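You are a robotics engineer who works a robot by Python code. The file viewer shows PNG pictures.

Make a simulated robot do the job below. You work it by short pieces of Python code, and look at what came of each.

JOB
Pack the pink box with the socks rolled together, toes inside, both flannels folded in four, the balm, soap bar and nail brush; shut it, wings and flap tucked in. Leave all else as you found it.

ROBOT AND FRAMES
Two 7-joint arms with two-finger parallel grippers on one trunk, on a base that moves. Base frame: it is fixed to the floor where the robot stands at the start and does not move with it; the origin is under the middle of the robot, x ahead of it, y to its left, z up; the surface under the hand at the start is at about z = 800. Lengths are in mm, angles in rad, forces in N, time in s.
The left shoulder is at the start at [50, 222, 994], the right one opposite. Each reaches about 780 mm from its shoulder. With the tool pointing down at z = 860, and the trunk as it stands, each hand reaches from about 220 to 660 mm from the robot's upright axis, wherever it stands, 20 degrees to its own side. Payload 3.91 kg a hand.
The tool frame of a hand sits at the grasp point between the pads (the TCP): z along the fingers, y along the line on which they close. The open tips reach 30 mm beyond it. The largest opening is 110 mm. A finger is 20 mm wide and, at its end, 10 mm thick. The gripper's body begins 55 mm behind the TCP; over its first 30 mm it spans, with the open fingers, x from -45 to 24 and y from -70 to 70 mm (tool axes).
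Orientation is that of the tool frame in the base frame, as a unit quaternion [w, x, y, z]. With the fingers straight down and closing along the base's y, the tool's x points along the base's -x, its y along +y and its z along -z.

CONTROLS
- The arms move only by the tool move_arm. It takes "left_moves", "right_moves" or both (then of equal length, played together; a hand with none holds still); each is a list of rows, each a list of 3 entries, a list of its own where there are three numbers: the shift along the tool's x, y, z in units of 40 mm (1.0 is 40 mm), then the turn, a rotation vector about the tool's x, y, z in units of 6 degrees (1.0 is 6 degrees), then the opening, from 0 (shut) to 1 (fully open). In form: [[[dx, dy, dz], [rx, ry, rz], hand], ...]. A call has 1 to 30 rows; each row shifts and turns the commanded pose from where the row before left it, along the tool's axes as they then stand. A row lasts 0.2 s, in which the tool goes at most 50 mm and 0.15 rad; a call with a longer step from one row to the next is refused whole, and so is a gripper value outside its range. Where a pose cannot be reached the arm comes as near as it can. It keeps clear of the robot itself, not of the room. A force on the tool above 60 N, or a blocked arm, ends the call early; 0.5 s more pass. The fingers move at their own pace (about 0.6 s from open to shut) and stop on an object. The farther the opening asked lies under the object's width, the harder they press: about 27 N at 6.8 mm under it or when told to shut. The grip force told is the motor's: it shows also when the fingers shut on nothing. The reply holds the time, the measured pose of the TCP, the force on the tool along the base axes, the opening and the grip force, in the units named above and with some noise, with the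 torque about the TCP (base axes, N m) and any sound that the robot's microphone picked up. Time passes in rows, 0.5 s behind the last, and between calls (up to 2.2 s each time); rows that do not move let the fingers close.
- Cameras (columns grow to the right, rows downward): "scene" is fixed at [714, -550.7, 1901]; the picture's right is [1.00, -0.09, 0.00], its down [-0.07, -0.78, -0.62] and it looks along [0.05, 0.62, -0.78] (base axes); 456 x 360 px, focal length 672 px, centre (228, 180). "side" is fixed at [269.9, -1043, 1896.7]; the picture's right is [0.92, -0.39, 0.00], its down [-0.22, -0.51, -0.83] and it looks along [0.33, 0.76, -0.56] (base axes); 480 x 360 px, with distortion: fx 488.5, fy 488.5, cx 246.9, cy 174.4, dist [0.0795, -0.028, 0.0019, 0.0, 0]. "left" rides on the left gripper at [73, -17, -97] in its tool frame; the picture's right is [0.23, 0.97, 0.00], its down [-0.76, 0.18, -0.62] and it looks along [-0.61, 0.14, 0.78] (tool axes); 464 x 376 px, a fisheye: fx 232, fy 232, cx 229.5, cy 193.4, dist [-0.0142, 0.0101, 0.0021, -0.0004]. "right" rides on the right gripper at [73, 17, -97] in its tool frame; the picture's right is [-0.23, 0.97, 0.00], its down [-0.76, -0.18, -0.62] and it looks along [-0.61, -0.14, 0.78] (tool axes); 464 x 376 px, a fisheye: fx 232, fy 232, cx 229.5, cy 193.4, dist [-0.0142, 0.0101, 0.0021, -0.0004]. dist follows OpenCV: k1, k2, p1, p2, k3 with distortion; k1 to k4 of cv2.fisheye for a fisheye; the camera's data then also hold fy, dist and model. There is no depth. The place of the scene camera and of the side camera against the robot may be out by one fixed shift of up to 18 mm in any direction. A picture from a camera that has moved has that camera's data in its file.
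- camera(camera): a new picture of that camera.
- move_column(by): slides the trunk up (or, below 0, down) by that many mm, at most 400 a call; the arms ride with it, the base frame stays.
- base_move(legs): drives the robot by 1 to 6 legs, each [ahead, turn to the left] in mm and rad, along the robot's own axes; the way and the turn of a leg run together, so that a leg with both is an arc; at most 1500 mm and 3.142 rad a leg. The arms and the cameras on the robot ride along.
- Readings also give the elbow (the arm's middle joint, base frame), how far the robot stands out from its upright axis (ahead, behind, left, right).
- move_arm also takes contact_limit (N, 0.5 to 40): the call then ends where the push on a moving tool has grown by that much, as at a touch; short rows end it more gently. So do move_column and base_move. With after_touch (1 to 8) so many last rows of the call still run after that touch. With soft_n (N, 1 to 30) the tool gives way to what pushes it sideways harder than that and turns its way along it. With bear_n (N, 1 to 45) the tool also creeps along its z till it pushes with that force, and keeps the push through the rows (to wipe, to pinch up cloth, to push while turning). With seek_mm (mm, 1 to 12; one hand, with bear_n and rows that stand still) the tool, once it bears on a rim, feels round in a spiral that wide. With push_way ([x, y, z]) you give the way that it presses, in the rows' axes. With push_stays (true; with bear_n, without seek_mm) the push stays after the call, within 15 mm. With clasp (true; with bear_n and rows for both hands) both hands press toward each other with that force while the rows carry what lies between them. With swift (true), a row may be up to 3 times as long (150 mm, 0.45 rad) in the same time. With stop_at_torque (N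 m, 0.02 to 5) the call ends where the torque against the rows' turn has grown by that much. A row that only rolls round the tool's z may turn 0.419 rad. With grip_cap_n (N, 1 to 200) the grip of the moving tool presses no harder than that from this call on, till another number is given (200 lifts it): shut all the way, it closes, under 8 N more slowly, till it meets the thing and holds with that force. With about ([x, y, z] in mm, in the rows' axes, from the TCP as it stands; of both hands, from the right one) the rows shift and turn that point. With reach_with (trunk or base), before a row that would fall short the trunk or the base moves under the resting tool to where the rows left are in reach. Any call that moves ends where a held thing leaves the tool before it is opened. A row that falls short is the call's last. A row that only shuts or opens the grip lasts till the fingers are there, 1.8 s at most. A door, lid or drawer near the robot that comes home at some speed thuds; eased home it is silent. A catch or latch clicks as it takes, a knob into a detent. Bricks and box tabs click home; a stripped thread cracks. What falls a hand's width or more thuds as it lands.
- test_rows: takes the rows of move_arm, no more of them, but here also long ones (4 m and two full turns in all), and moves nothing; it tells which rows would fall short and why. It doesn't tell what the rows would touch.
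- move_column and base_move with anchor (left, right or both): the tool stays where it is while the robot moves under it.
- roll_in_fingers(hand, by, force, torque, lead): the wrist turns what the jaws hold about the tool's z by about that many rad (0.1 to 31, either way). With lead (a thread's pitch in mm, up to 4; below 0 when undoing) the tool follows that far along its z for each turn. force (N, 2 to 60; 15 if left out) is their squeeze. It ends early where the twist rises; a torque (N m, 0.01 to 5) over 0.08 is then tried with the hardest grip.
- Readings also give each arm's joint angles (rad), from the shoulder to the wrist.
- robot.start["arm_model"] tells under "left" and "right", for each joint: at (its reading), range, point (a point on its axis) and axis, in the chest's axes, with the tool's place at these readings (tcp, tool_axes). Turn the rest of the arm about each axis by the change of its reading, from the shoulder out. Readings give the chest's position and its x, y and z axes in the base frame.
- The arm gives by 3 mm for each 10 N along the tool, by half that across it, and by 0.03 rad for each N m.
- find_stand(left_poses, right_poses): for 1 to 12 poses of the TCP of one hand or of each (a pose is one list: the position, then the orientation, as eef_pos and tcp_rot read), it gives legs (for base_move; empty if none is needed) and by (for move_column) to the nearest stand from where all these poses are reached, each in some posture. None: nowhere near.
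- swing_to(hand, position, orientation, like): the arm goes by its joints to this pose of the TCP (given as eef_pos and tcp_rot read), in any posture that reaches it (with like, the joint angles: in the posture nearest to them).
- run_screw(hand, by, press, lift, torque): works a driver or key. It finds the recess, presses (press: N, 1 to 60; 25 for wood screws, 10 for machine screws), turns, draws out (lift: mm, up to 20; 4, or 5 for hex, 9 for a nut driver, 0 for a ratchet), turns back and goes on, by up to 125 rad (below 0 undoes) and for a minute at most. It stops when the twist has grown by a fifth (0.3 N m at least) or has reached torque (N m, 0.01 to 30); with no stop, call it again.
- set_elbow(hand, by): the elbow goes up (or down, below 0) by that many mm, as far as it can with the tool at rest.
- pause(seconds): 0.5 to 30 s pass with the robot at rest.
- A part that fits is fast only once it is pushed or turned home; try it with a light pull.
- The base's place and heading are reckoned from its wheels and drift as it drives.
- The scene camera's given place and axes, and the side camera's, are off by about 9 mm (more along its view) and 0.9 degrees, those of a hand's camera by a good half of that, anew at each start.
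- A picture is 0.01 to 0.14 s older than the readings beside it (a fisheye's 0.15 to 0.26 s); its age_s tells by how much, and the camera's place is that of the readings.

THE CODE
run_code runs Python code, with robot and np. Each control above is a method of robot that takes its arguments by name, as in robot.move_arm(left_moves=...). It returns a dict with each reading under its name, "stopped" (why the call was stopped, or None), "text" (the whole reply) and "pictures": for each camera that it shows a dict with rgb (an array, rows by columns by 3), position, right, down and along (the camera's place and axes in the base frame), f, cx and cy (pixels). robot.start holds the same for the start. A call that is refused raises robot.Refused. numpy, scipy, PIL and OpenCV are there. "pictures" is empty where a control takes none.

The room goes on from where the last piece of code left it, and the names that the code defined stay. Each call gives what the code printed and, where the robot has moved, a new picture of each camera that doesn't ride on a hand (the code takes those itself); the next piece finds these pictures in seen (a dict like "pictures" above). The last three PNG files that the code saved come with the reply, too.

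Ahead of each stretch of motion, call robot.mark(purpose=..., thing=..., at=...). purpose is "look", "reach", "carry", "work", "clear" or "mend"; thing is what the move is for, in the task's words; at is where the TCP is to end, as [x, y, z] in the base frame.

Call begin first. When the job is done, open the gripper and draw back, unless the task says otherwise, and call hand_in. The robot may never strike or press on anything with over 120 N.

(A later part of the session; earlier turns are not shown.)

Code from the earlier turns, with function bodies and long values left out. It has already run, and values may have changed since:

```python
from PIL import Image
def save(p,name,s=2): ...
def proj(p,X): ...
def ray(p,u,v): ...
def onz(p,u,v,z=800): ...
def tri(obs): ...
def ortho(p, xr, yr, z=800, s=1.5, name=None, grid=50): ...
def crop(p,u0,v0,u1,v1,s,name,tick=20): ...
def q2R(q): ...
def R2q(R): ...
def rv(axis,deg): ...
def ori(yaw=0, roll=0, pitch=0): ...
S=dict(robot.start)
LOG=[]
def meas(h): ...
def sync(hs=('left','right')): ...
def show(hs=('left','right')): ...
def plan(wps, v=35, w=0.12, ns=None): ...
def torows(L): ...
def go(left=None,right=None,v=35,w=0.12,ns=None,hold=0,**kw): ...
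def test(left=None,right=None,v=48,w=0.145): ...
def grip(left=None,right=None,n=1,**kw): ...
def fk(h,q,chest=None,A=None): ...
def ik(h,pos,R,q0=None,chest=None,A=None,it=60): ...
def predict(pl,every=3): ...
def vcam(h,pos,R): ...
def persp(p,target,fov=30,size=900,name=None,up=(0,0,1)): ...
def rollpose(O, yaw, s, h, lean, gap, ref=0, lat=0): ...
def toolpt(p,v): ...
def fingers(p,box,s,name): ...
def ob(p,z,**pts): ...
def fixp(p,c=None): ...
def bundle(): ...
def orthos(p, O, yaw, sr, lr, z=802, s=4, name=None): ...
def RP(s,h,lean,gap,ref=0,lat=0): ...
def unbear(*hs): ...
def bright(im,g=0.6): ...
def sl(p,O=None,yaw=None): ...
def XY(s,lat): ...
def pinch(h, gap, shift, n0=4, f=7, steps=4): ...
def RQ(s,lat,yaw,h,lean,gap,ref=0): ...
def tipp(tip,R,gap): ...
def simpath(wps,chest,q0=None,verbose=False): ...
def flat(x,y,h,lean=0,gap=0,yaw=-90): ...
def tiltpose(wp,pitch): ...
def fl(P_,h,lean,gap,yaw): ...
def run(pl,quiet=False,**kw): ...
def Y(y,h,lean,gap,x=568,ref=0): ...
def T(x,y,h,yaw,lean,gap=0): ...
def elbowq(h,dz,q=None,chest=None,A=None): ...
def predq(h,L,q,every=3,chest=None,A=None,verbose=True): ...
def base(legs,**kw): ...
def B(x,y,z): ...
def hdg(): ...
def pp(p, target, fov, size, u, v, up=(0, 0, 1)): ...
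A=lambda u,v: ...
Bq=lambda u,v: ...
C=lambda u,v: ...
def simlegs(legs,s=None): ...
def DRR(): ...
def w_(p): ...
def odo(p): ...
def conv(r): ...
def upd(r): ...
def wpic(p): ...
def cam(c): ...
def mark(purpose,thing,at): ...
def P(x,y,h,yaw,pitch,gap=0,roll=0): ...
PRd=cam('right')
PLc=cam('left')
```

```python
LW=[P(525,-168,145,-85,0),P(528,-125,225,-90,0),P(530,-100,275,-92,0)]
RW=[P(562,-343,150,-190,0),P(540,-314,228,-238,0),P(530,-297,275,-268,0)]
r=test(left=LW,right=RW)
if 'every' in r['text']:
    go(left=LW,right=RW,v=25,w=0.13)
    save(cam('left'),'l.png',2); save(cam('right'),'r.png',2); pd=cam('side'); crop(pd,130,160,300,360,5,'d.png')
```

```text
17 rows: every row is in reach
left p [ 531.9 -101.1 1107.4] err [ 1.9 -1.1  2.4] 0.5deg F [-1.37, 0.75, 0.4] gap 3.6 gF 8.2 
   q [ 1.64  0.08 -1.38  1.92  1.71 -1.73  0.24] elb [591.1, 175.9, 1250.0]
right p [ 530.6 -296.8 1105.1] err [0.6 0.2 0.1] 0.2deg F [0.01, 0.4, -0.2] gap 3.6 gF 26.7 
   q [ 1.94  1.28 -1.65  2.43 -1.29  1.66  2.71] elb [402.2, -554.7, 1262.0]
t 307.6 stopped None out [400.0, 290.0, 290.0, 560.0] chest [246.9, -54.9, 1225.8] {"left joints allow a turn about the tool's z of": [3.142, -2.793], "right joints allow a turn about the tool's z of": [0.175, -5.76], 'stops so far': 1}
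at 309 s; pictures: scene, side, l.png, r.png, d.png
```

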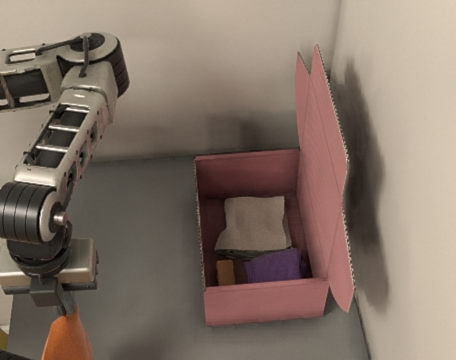

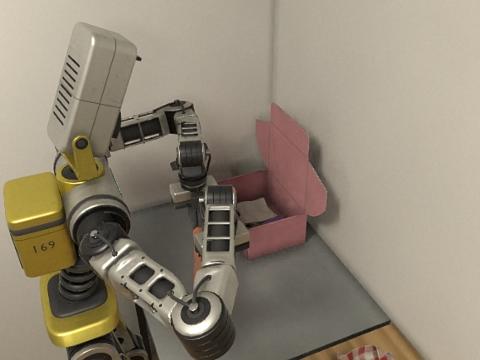

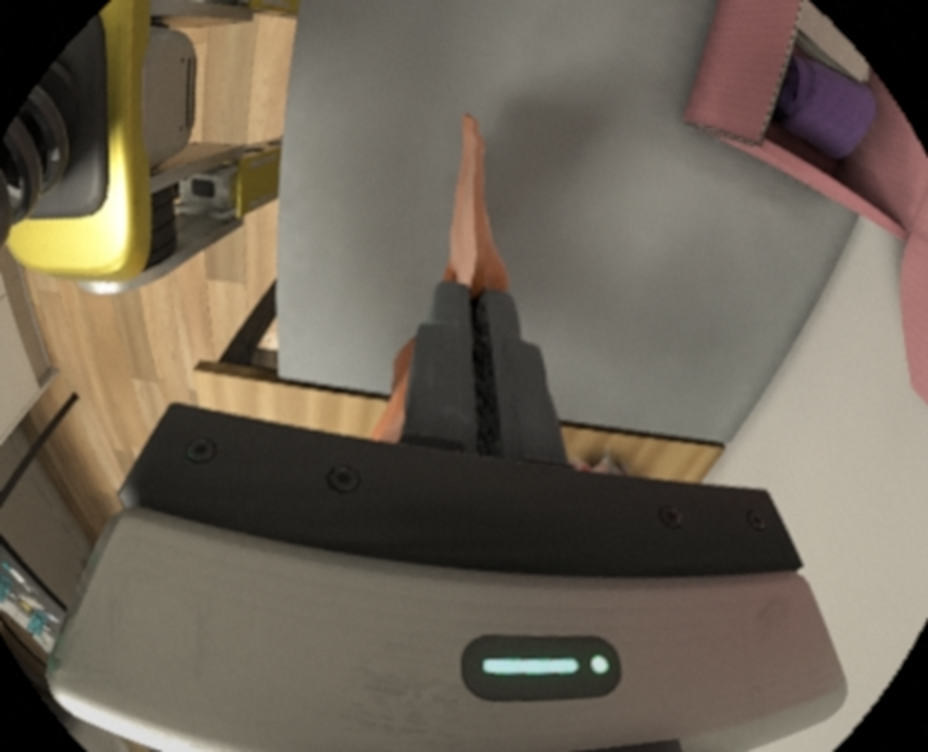

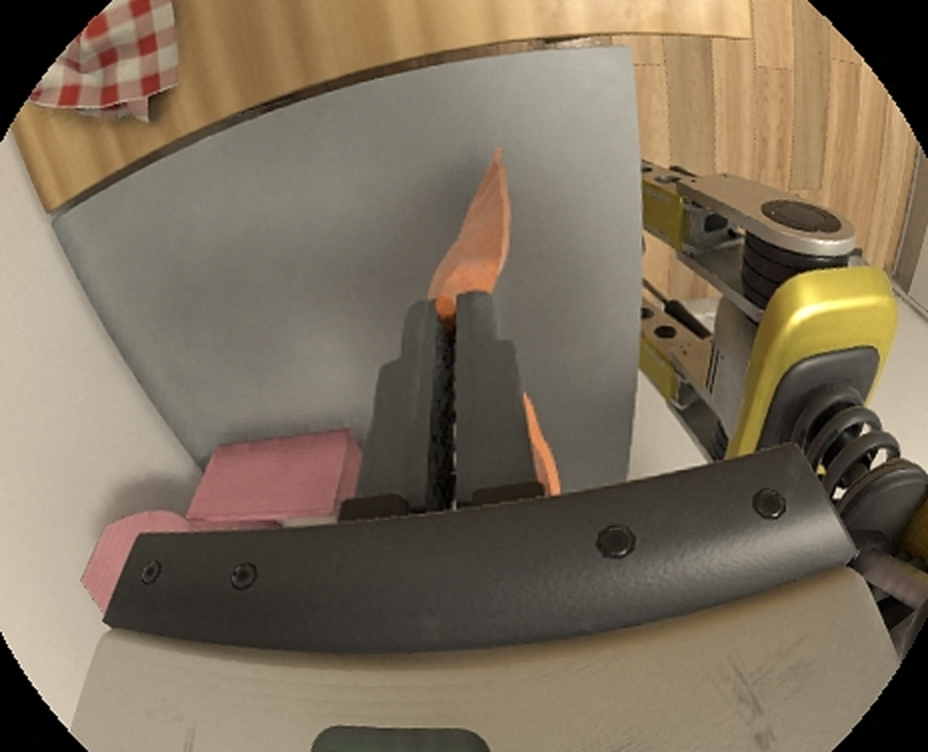

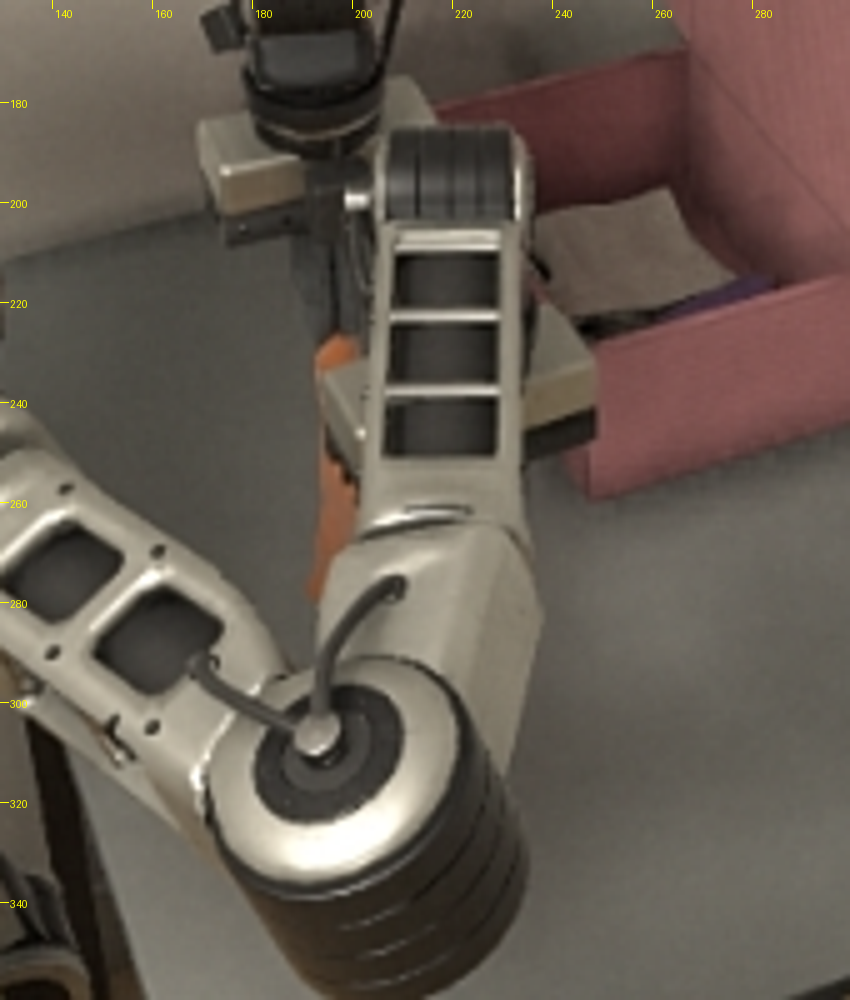

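```python
mark('work','orange flannel, lay it flat',[705,-302,892])
sync()
WL2=[P(528,-96,234,-91,0),P(616,-96,146,-91,0),P(705,-96,62,-91,0)]
WR2=[P(528,-302,234,-268,0),P(616,-302,146,-269,0),P(705,-302,62,-270,0)]
r=test(left=WL2,right=WR2,v=30)
def both(pl,pr,xr,yr,z=803,s=2.6,name='o.png'):
    a=ortho(pl,xr,yr,z,s,None,20); b=ortho(pr,xr,yr,z,s,None,20)
    im=Image.new('RGB',(a.width*2,a.height)); im.paste(a,(0,0)); im.paste(b,(a.width,0)); im.save(name)
if 'every' in r['text']:
    go(left=WL2,right=WR2,v=22)
    pl=cam('left');pr=cam('right'); both(pl,pr,(450,760),(-370,-30)); save(pl,'l.png'); save(pr,'r.png')
```

```text
10 rows: every row is in reach
left p [703.7 -96.1 891.1] err [-1.3 -0.1 -0.9] 0.3deg F [-1.99, 0.17, 0.1] gap 3.6 gF 8.1 
   q [ 1.31  0.02 -1.7   1.19  1.38 -1.36 -0.4 ] elb [581.4, 157.3, 1146.0]
right p [ 704.7 -303.2  891.8] err [-0.3 -1.2 -0.2] 0.4deg F [0.51, 0.38, 0.8] gap 3.6 gF 26.7 
   q [ 1.45  0.85 -1.88  1.63 -1.68  1.19  2.4 ] elb [510.8, -485.6, 1193.0]
t 313.1 stopped None out [510.0, 290.0, 290.0, 500.0] chest [246.7, -54.9, 1224.0] {"left joints allow a turn about the tool's z of": [2.618, -3.491], "right joints allow a turn about the tool's z of": [0.524, -5.411], 'stops so far': 1}
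at 313 s; pictures: scene, side, o.png, l.png, r.png
```

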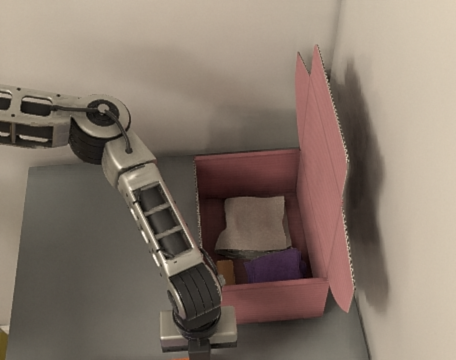

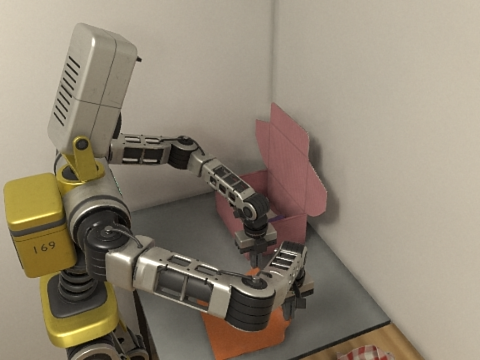

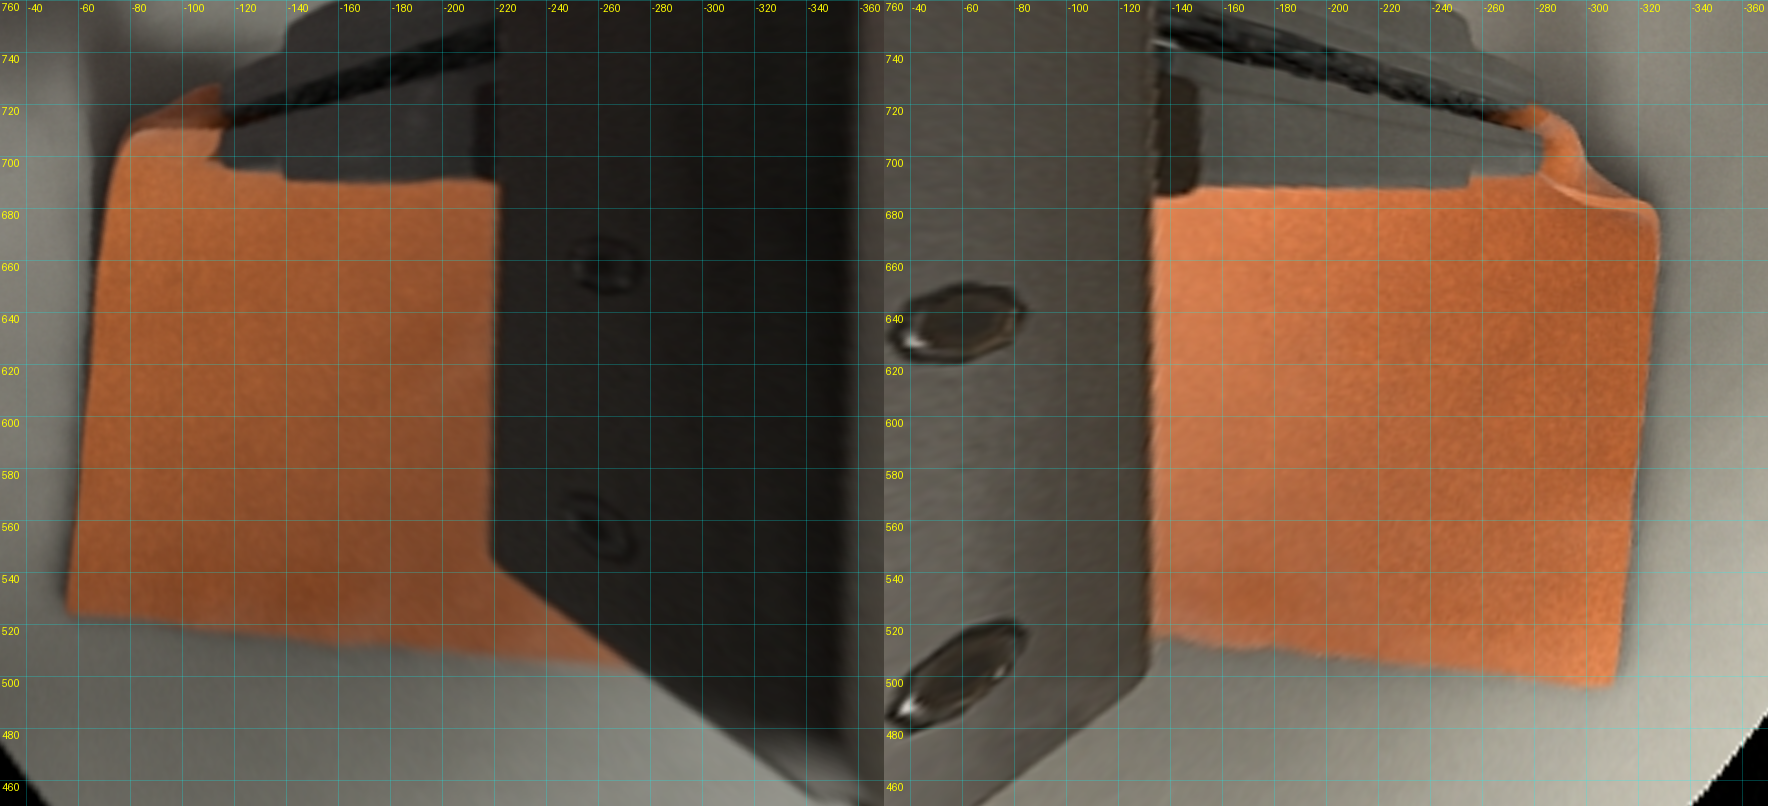

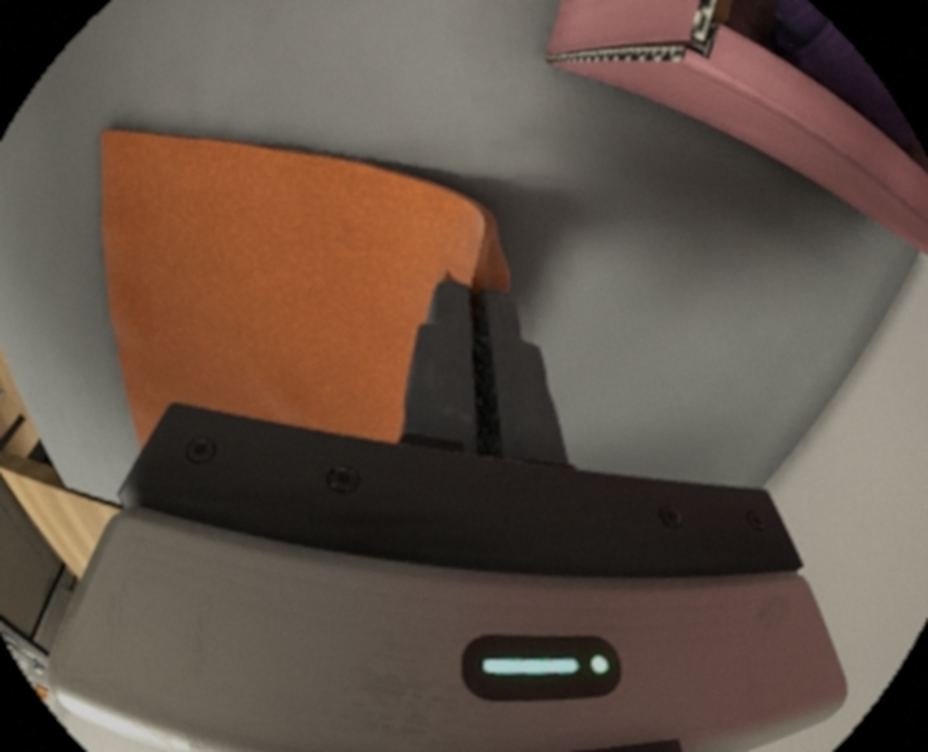

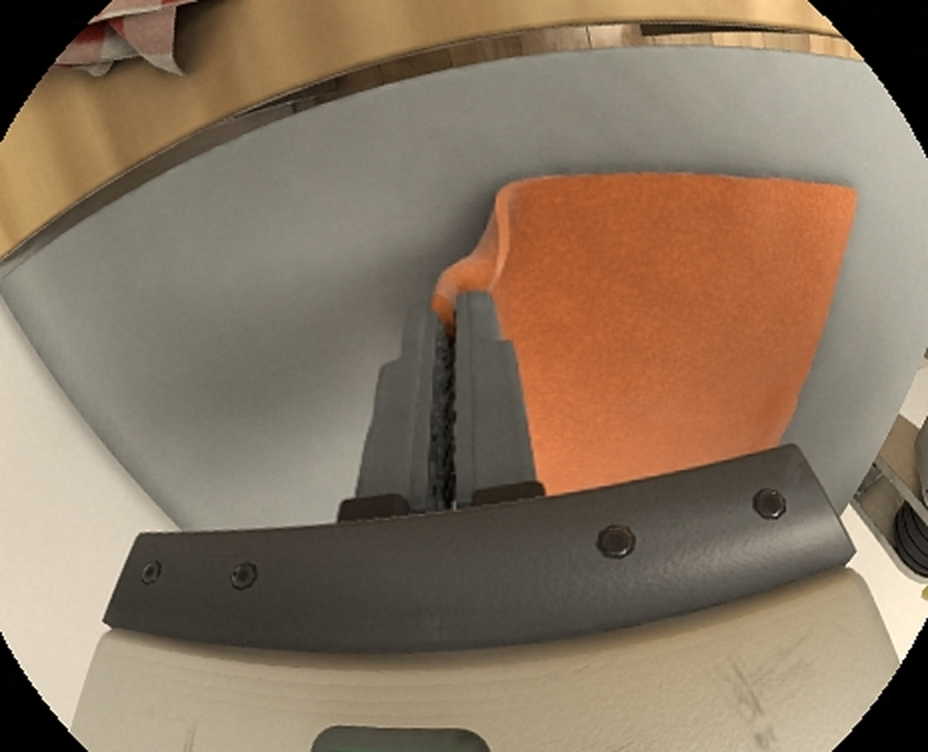

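```python
e=np.array([0.994,-0.113]); f=np.array([0.113,0.994])
TL=np.array([524,-55])+21*e-21*f; TR=np.array([495,-311])+17*e+29*f
prof=[(130,86,-3),(80,86,-8),(28,55,-12),(0,13,-14)]
YR=-266
WL=[fl(TL+s*e,h,l,0,-97) for s,h,l in prof]; WR=[fl(TR+s*e,h,-l,0,YR) for s,h,l in prof]
WLx=[fl(TL-16*e,11,-14,26,-97)]; WRx=[fl(TR-16*e,11,14,26,YR)]
predict(plan({'left':WL+WLx,'right':WR+WRx},18),4)
r=test(left=WL+WLx,right=WR+WRx,v=20)
if 'every' in r['text']:
    mark('work','orange flannel, fold in half',WR[-1][0])
    go(left=WL,right=WR,v=18)
    pl=cam('left');pr=cam('right'); both(pl,pr,(450,700),(-370,-30),805); save(pl,'l.png'); save(pr,'r.png')
```

```text
left 0 q [ 1.31  0.01 -1.69  1.18  1.38 -1.36 -0.4 ] e 0.000 elb [ 581.  157. 1146.] wr [ 705.  -96. 1082.]
left 4 q [ 1.36  0.1  -1.71  1.47  1.32 -1.38 -0.3 ] e 0.000 elb [ 584.  183. 1160.] wr [ 656.  -91. 1106.]
left 8 q [ 1.36  0.16 -1.79  1.83  1.13 -1.39  0.04] e 0.000 elb [ 582.  202. 1156.] wr [ 565.  -81. 1097.]
left 12 q [ 1.24  0.14 -1.94  1.92  0.88 -1.37  0.24] e 0.000 elb [ 572.  195. 1121.] wr [ 504.  -73. 1039.]
left 14 q [ 1.19  0.12 -1.99  1.96  0.79 -1.39  0.33] e 0.000 elb [ 567.  191. 1107.] wr [ 474.  -70. 1024.]
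right 0 q [ 1.45  0.85 -1.87  1.63 -1.68  1.18  2.4 ] e 0.000 elb [ 511. -485. 1193.] wr [ 705. -302. 1082.]
right 4 q [ 1.5   1.04 -1.91  2.01 -1.83  1.2   2.55] e 0.000 elb [ 471. -520. 1206.] wr [ 627. -299. 1106.]
right 8 q [ 1.44  1.18 -1.98  2.32 -2.15  1.17  2.8 ] e 0.000 elb [ 433. -542. 1200.] wr [ 538. -293. 1097.]
right 12 q [ 1.09  1.19 -1.93  2.38 -2.57  1.14  2.98] e 0.001 elb [ 414. -544. 1158.] wr [ 476. -289. 1039.]
right 14 q [ 0.76  1.21 -1.71  2.41 -2.73  1.19  2.98] e 0.001 elb [ 387. -547. 1133.] wr [ 446. -286. 1024.]
13 rows: every row is in reach
left p [534.7 -77.4 842. ] err [-0.6  -0.04 -0.11] 0.1deg F [-1.57, 0.86, 0.6] gap 3.4 gF 7.7 
   q [ 1.2   0.13 -1.97  1.93  0.81 -1.38  0.28] elb [567.7, 193.8, 1109.1]
right p [ 507.6 -285.9  842.4] err [-0.34 -1.3   0.29] 0.5deg F [-0.3, 0.11, 1.2] gap 3.6 gF 26.8 
   q [ 0.97  1.19 -1.88  2.38 -2.67  1.15  3.  ] elb [405.6, -544.8, 1147.0]
t 316.1 stopped None out [390.0, 290.0, 310.0, 550.0] chest [246.7, -54.9, 1223.9] {"left joints allow a turn about the tool's z of": [3.84, -3.665], "right joints allow a turn about the tool's z of": [0.0, -6.283], 'stops so far': 1}
at 316 s; pictures: scene, side, o.png, l.png, r.png
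```

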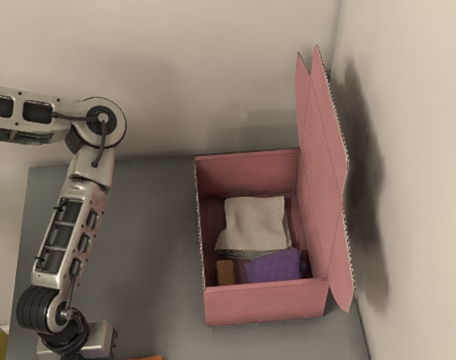

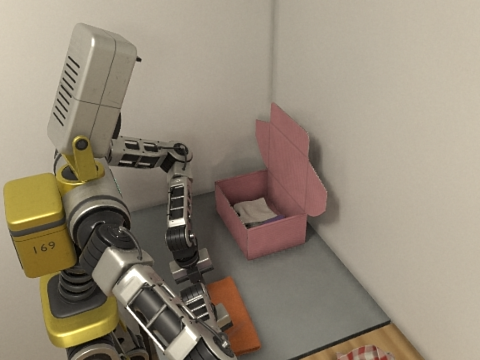

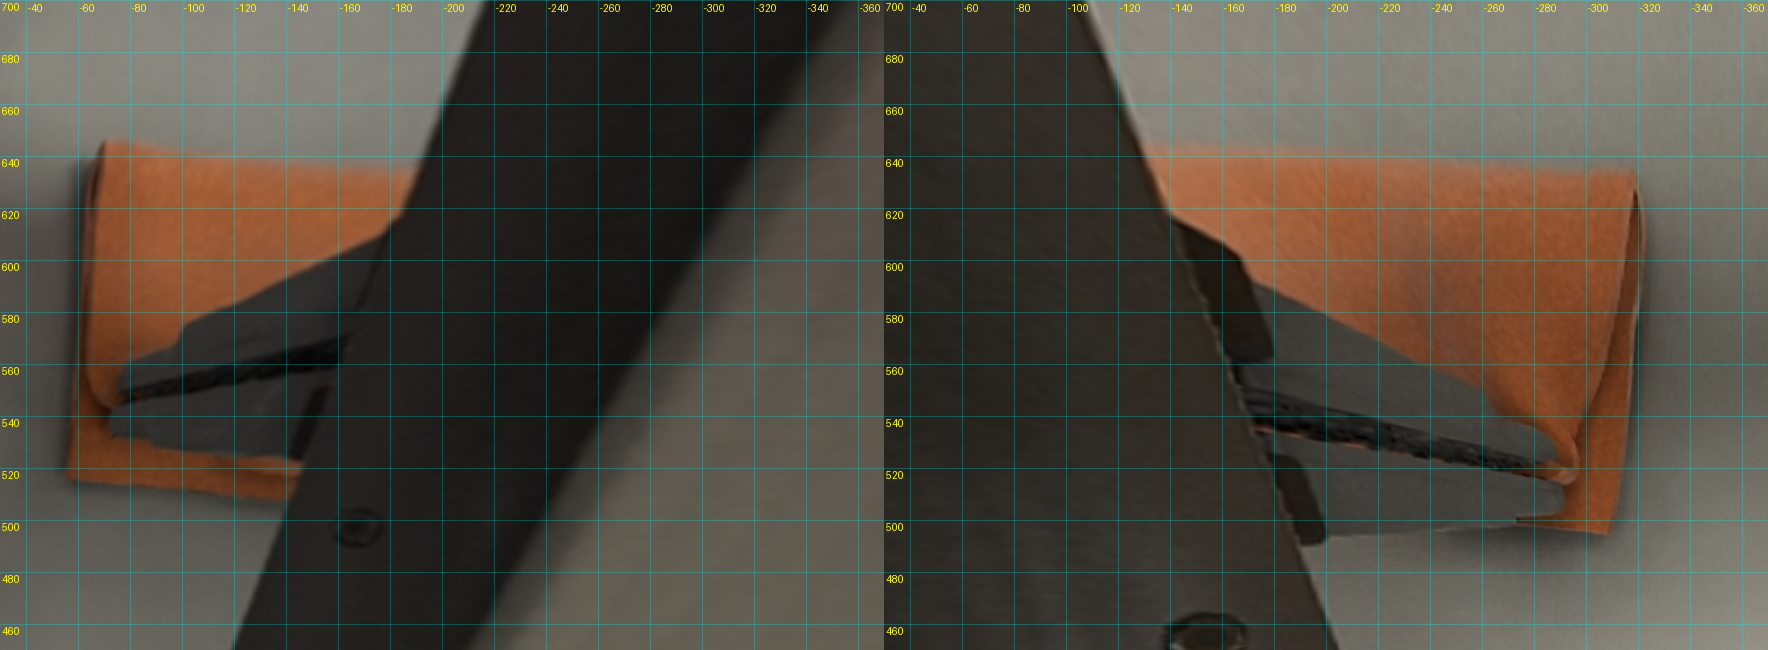

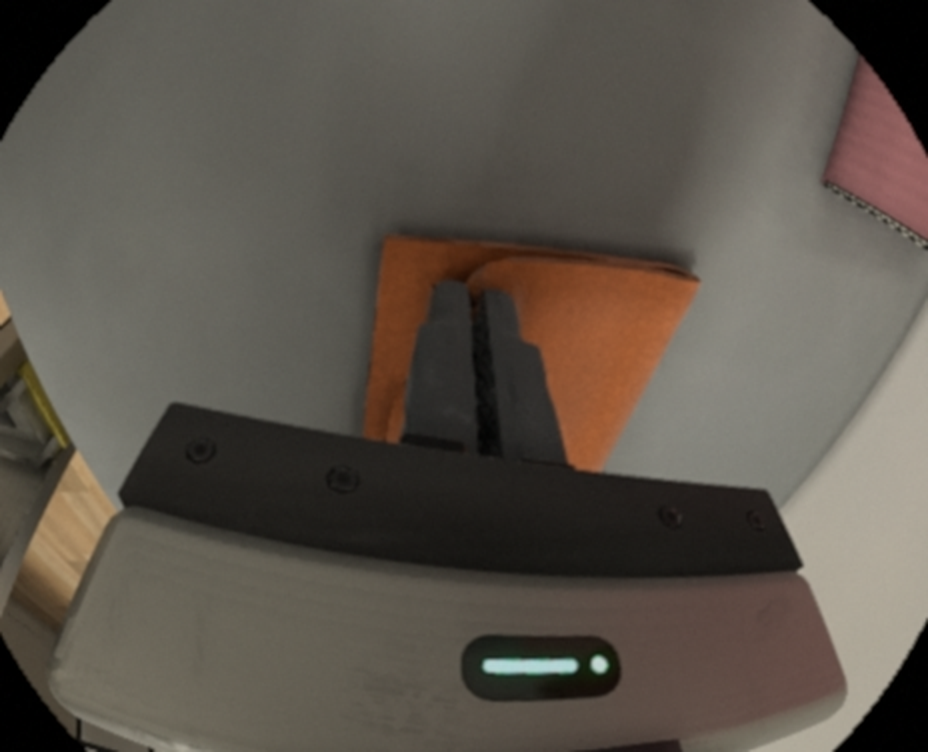

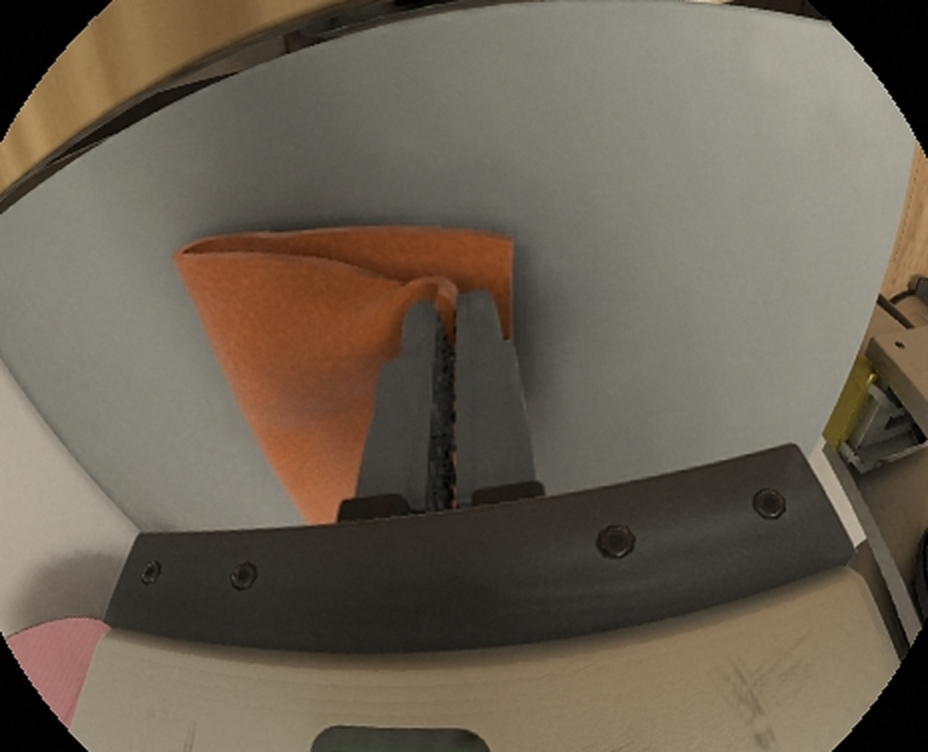

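```python
mark('clear','half-folded orange flannel',[560,-325,890])
WL=[fl(TL-4*e,11,-14,0,-97),fl(TL-16*e,11,-14,26,-97),fl(TL-20*e,18,-12,32,-97),fl(TL-14*e,60,-6,34,-92),P(560,-40,110,-60,0,36)]
WR=[fl(TR-8*e,11,12,0,-260),fl(TR-20*e,11,12,26,-258),fl(TR-24*e,18,10,32,-256),fl(TR-12*e,55,5,34,-240),P(560,-322,62,-186,0,38)]
r=test(left=WL,right=WR,v=20)
if 'every' in r['text']:
    go(left=WL,right=WR,ns=[1,2,1,2.5,7])
    pl=cam('left');pr=cam('right'); both(pl,pr,(450,700),(-370,-30),805); save(pl,'l.png'); save(pr,'r.png')
```

```text
11 rows: every row is in reach
left p [559.7 -39.9 939.5] err [-0.3  0.1 -0.5] 0.2deg F [-1.44, 1.75, 0.2] gap 34.0 gF 0.1 
   q [ 1.28  0.33 -1.62  2.    1.26 -1.55  0.62] elb [568.7, 248.8, 1141.0]
right p [ 559.6 -323.4  892.2] err [-0.4 -1.4  0.2] 0.3deg F [-0.26, 1.01, 0.6] gap 36.8 gF 0.2 
   q [ 1.34  1.23 -1.88  2.21 -1.97  1.21  1.19] elb [416.4, -549.2, 1192.0]
t 319.4 stopped None out [410.0, 290.0, 350.0, 560.0] chest [246.8, -55.0, 1223.9] {"left joints allow a turn about the tool's z of": [3.665, -2.618], "right joints allow a turn about the tool's z of": [1.745, -4.189], 'stops so far': 1}
at 319 s; pictures: scene, side, o.png, l.png, r.png
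```

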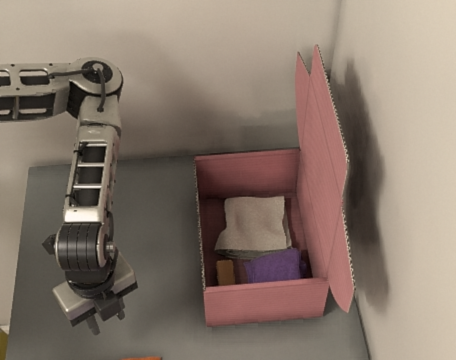

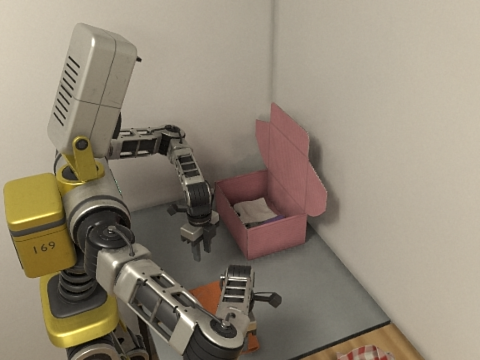

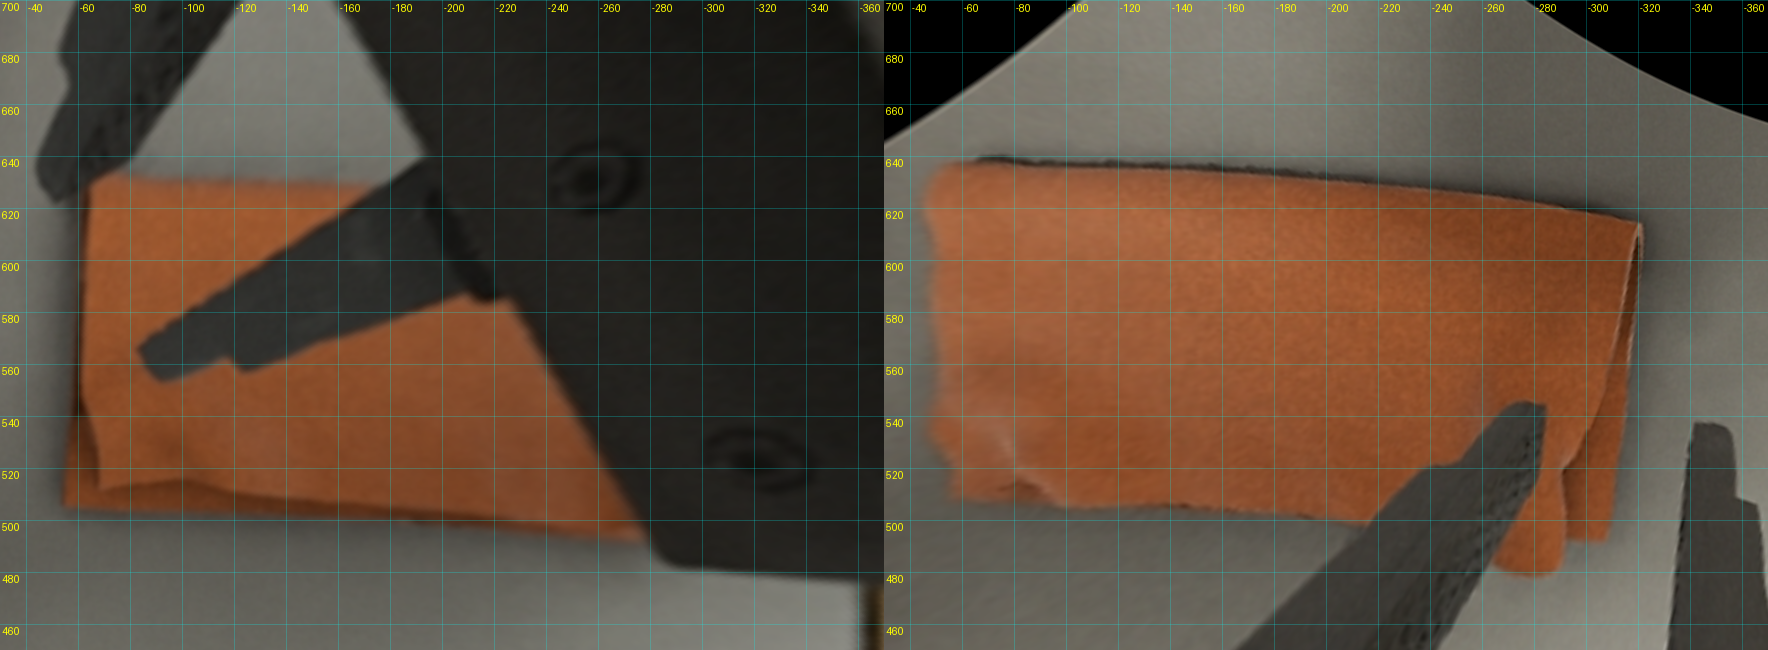

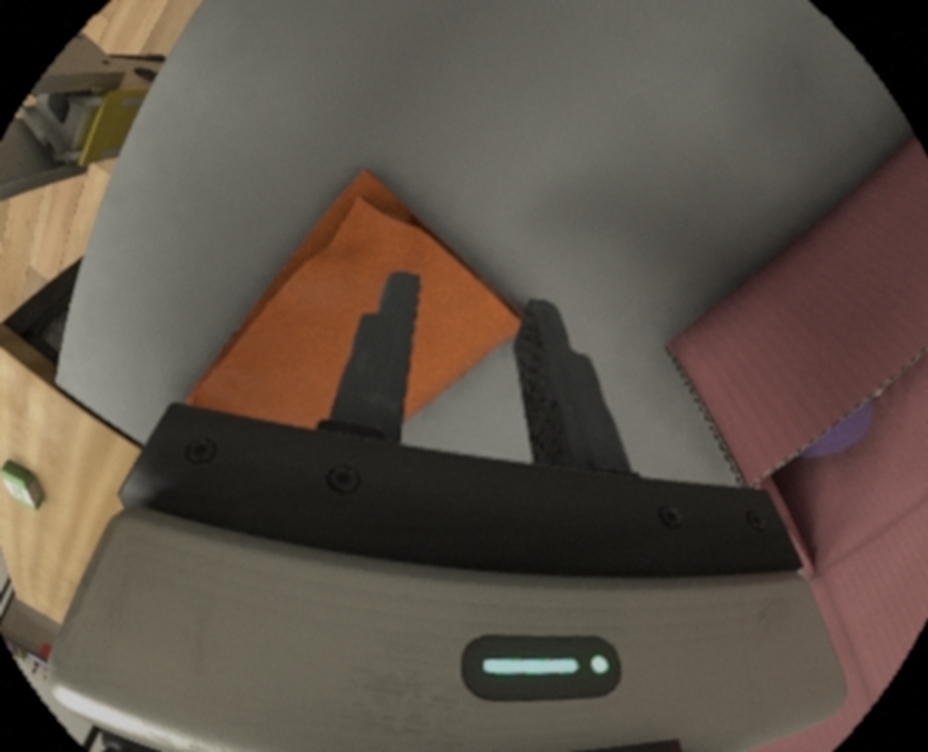

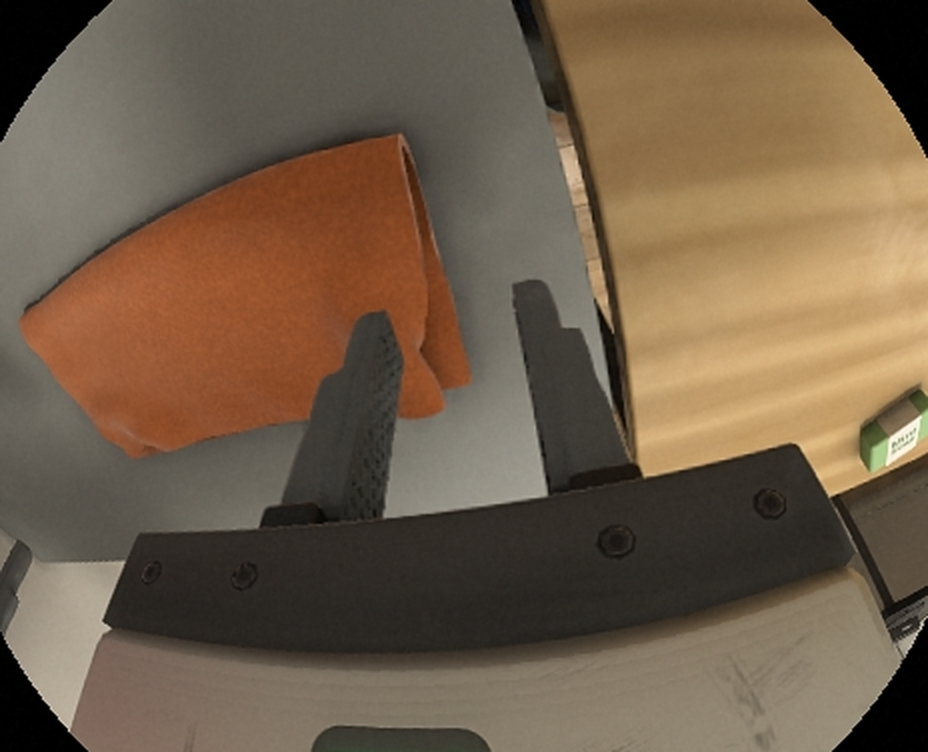

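```python
sync()
c=np.array([571,-60.]); YW=-5
WL=[rollpose(c,-18,6,55,7,40,1),rollpose(c,YW,4.5,4,7,40,1)]
WR=[P(535,-520,120,-215,-10,60),P(490,-735,125,-248,-20,85)]
mark('reach','short edge of the half-folded orange flannel',WL[-1][0])
r=test(left=WL,right=WR,v=20); predict(plan({'left':WL,'right':WR},ns=[6,6]),100)
if 'every' in r['text']:
    go(left=WL,right=WR,ns=[6,6])
    pl=cam('left'); bright(crop(pl,110,0,370,220,4,None)).save('a.png'); PRb=cam('right'); save(PRb,'r.png',3)
```

```text
21 rows: every row is in reach
left 0 q [ 1.28  0.33 -1.63  2.    1.26 -1.55  0.62] e 0.000 elb [ 568.  249. 1141.] wr [ 559.  -40. 1130.]
left 12 q [ 0.99  0.28 -1.62  1.76  1.   -1.36  1.41] e 0.000 elb [ 535.  235. 1062.] wr [ 572.  -49. 1025.]
right 0 q [ 1.34  1.23 -1.88  2.21 -1.97  1.21  1.19] e 0.000 elb [ 417. -549. 1192.] wr [ 559. -323. 1082.]
right 12 q [ 1.49  1.96 -1.83  1.63 -1.87  1.02  1.  ] e 0.000 elb [ 210. -561. 1227.] wr [ 462. -665. 1132.]
left p [569.8 -71.8 835.9] err [-0.18 -0.15 -0.31] 0.4deg F [-0.27, 0.81, 2.3] gap 40.0 gF 0.1 
   q [ 0.99  0.28 -1.61  1.75  1.   -1.36  1.4 ] elb [535.2, 235.0, 1061.0]
right p [ 487.9 -725.6  953.9] err [ 1.74 -0.11  0.71] 0.4deg F [-0.0, -0.1, 0.7] gap 84.8 gF 0.1 
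   q [ 1.51  1.96 -1.84  1.63 -1.87  1.04  0.99] elb [209.8, -560.6, 1224.0]
t 322.5 stopped None out [370.0, 290.0, 340.0, 730.0] chest [246.8, -54.9, 1223.1] {"left joints allow a turn about the tool's z of": [4.712, -2.269], "right joints allow a turn about the tool's z of": [2.094, -4.014], 'stops so far': 1}
at 322 s; pictures: scene, side, a.png, r.png
```

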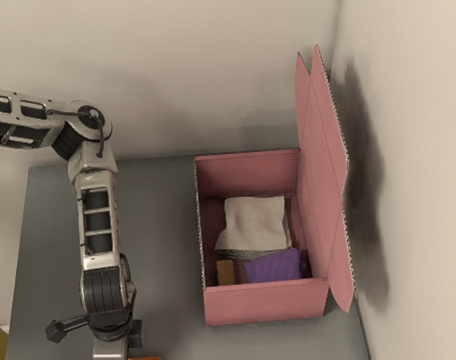

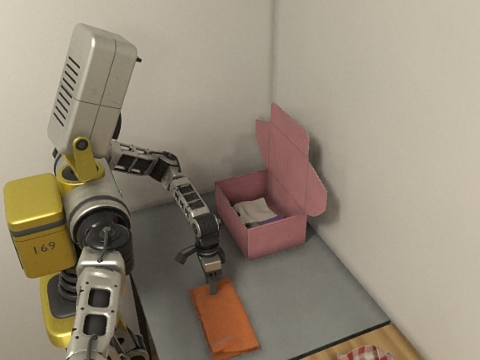

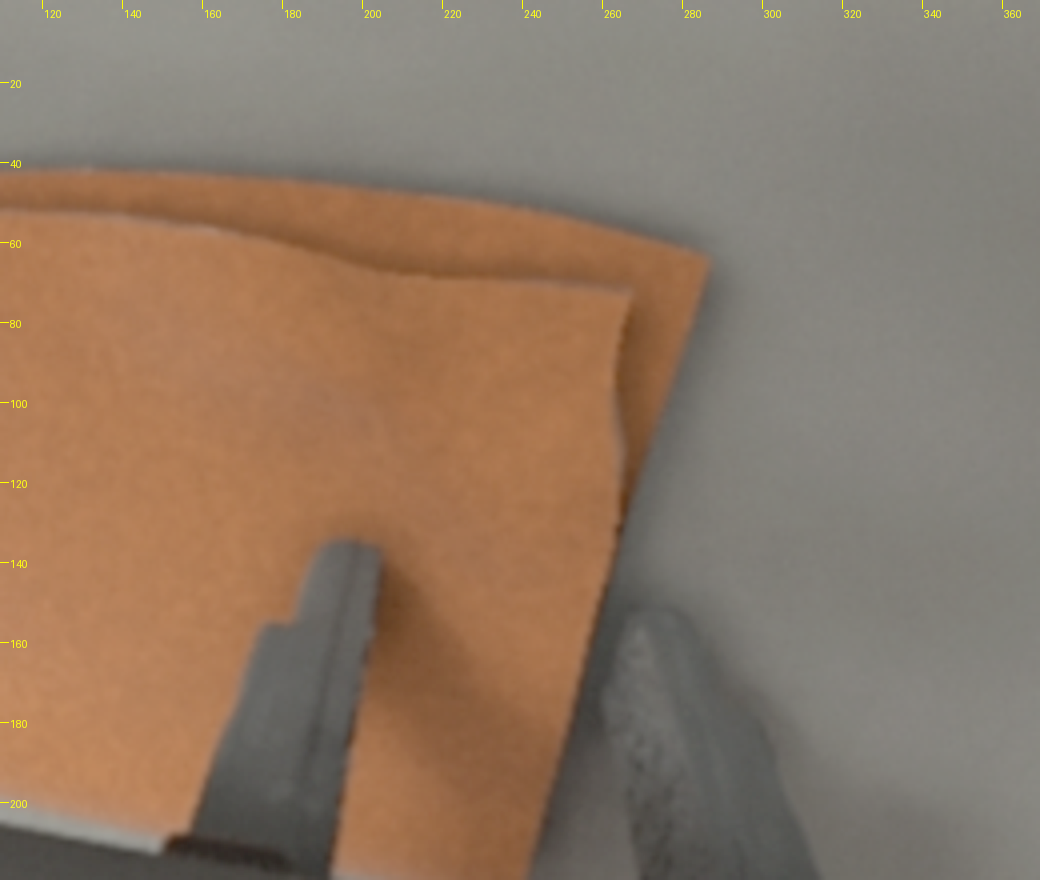

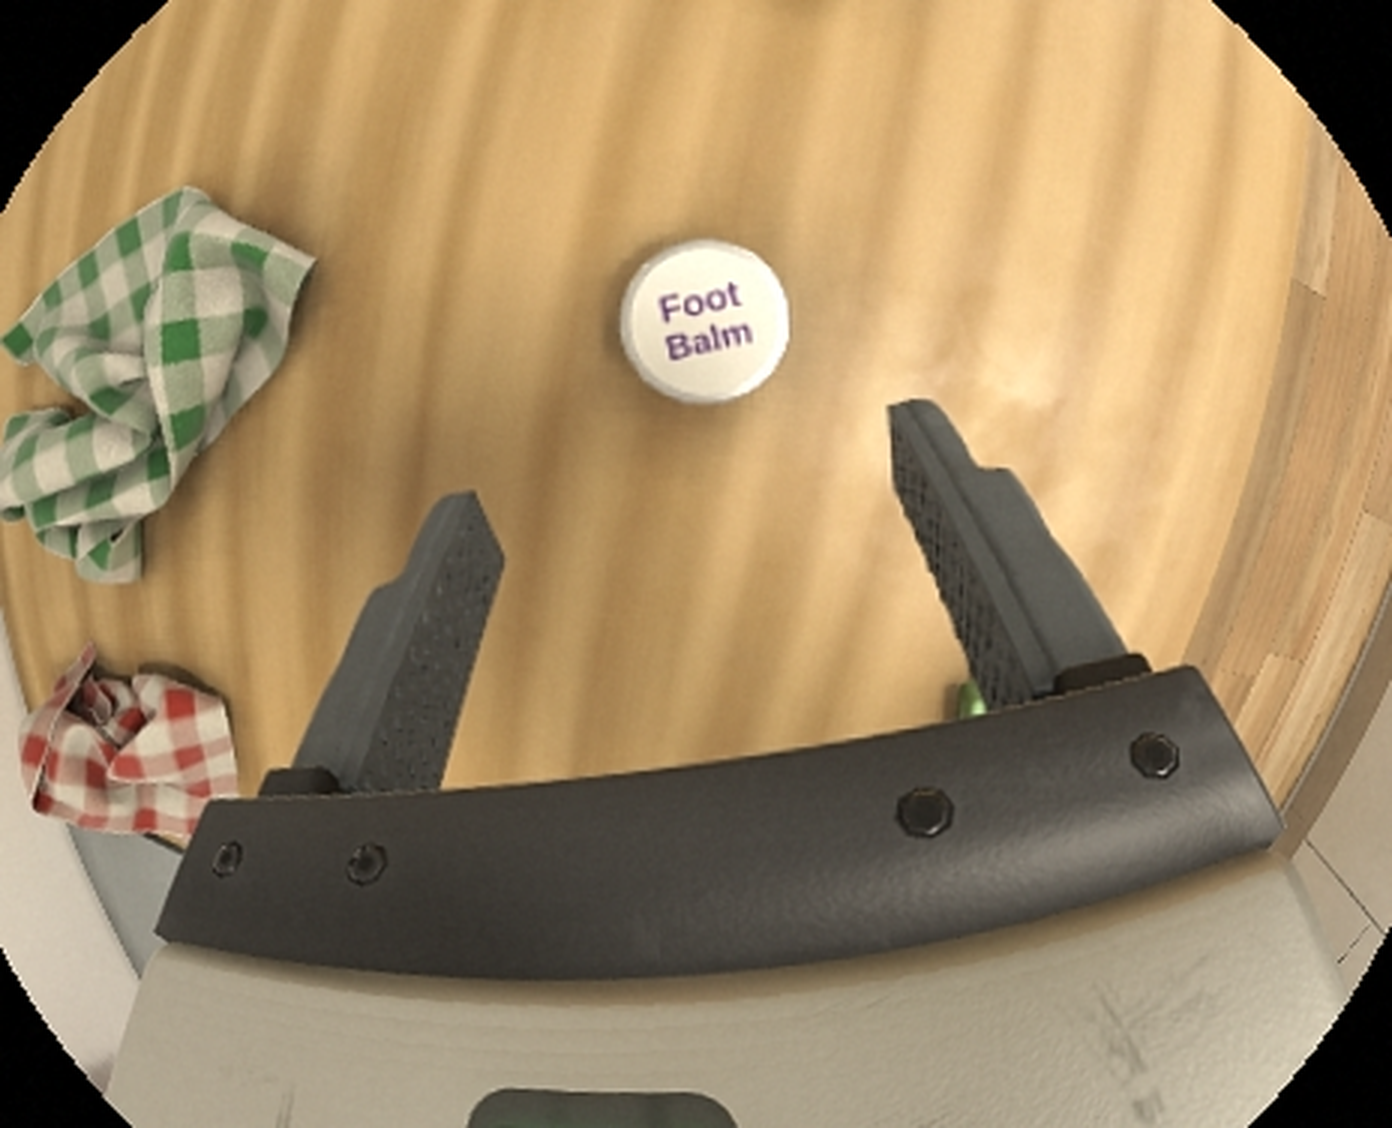

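```python
mark('work','orange flannel, fold in four',[566,-150,845])
pinch('left',40,-15,steps=5)
if S['left_finger_gap']>6.5:
    def Y2(y,h,lean,gap,x=575,ref=0,yaw=-3): return rollpose((x,y),yaw,0,h,lean,gap,ref)
    WL=[Y2(-72,22,6,0,570),Y2(10,44,-3,0,573),Y2(50,46,-17,0,574)]
    go(left=WL,v=22)
pl=cam('left'); crop(pl,110,0,370,220,4,'a.png'); pd=cam('side'); both(pl,pd,(460,700),(-240,110),805,2.6)
```

```text
left p [568.7 -87.1 836.6] err [0. 0. 0.] 0.0deg F [-0.12, 2.21, 7.0] gap 9.2 gF 25.2 
   q [ 0.98  0.23 -1.61  1.72  0.99 -1.37  1.42] elb [536.7, 219.9, 1059.0]
t 325.0 stopped None out [370.0, 290.0, 320.0, 730.0] chest [246.5, -54.8, 1223.1] {'left_mean force': [-0.79, 2.59, 7.15], 'right_mean force': [0.1, -0.14, 0.75], "left joints allow a turn about the tool's z of": [4.712, -2.094], 'stops so far': 1}
left p [572.8  42.5 875.4] err [-0.74  1.26  0.71] 0.5deg F [-3.07, 0.91, 0.6] gap 7.4 gF 21.0 
   q [ 1.12  0.41 -1.67  1.92  1.07 -1.75  1.49] elb [544.6, 272.7, 1099.0]
t 326.8 stopped None out [380.0, 290.0, 380.0, 730.0] chest [246.9, -54.9, 1222.3] {"left joints allow a turn about the tool's z of": [4.538, -1.571], 'stops so far': 1}
at 327 s; pictures: scene, side, a.png, o.png
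```

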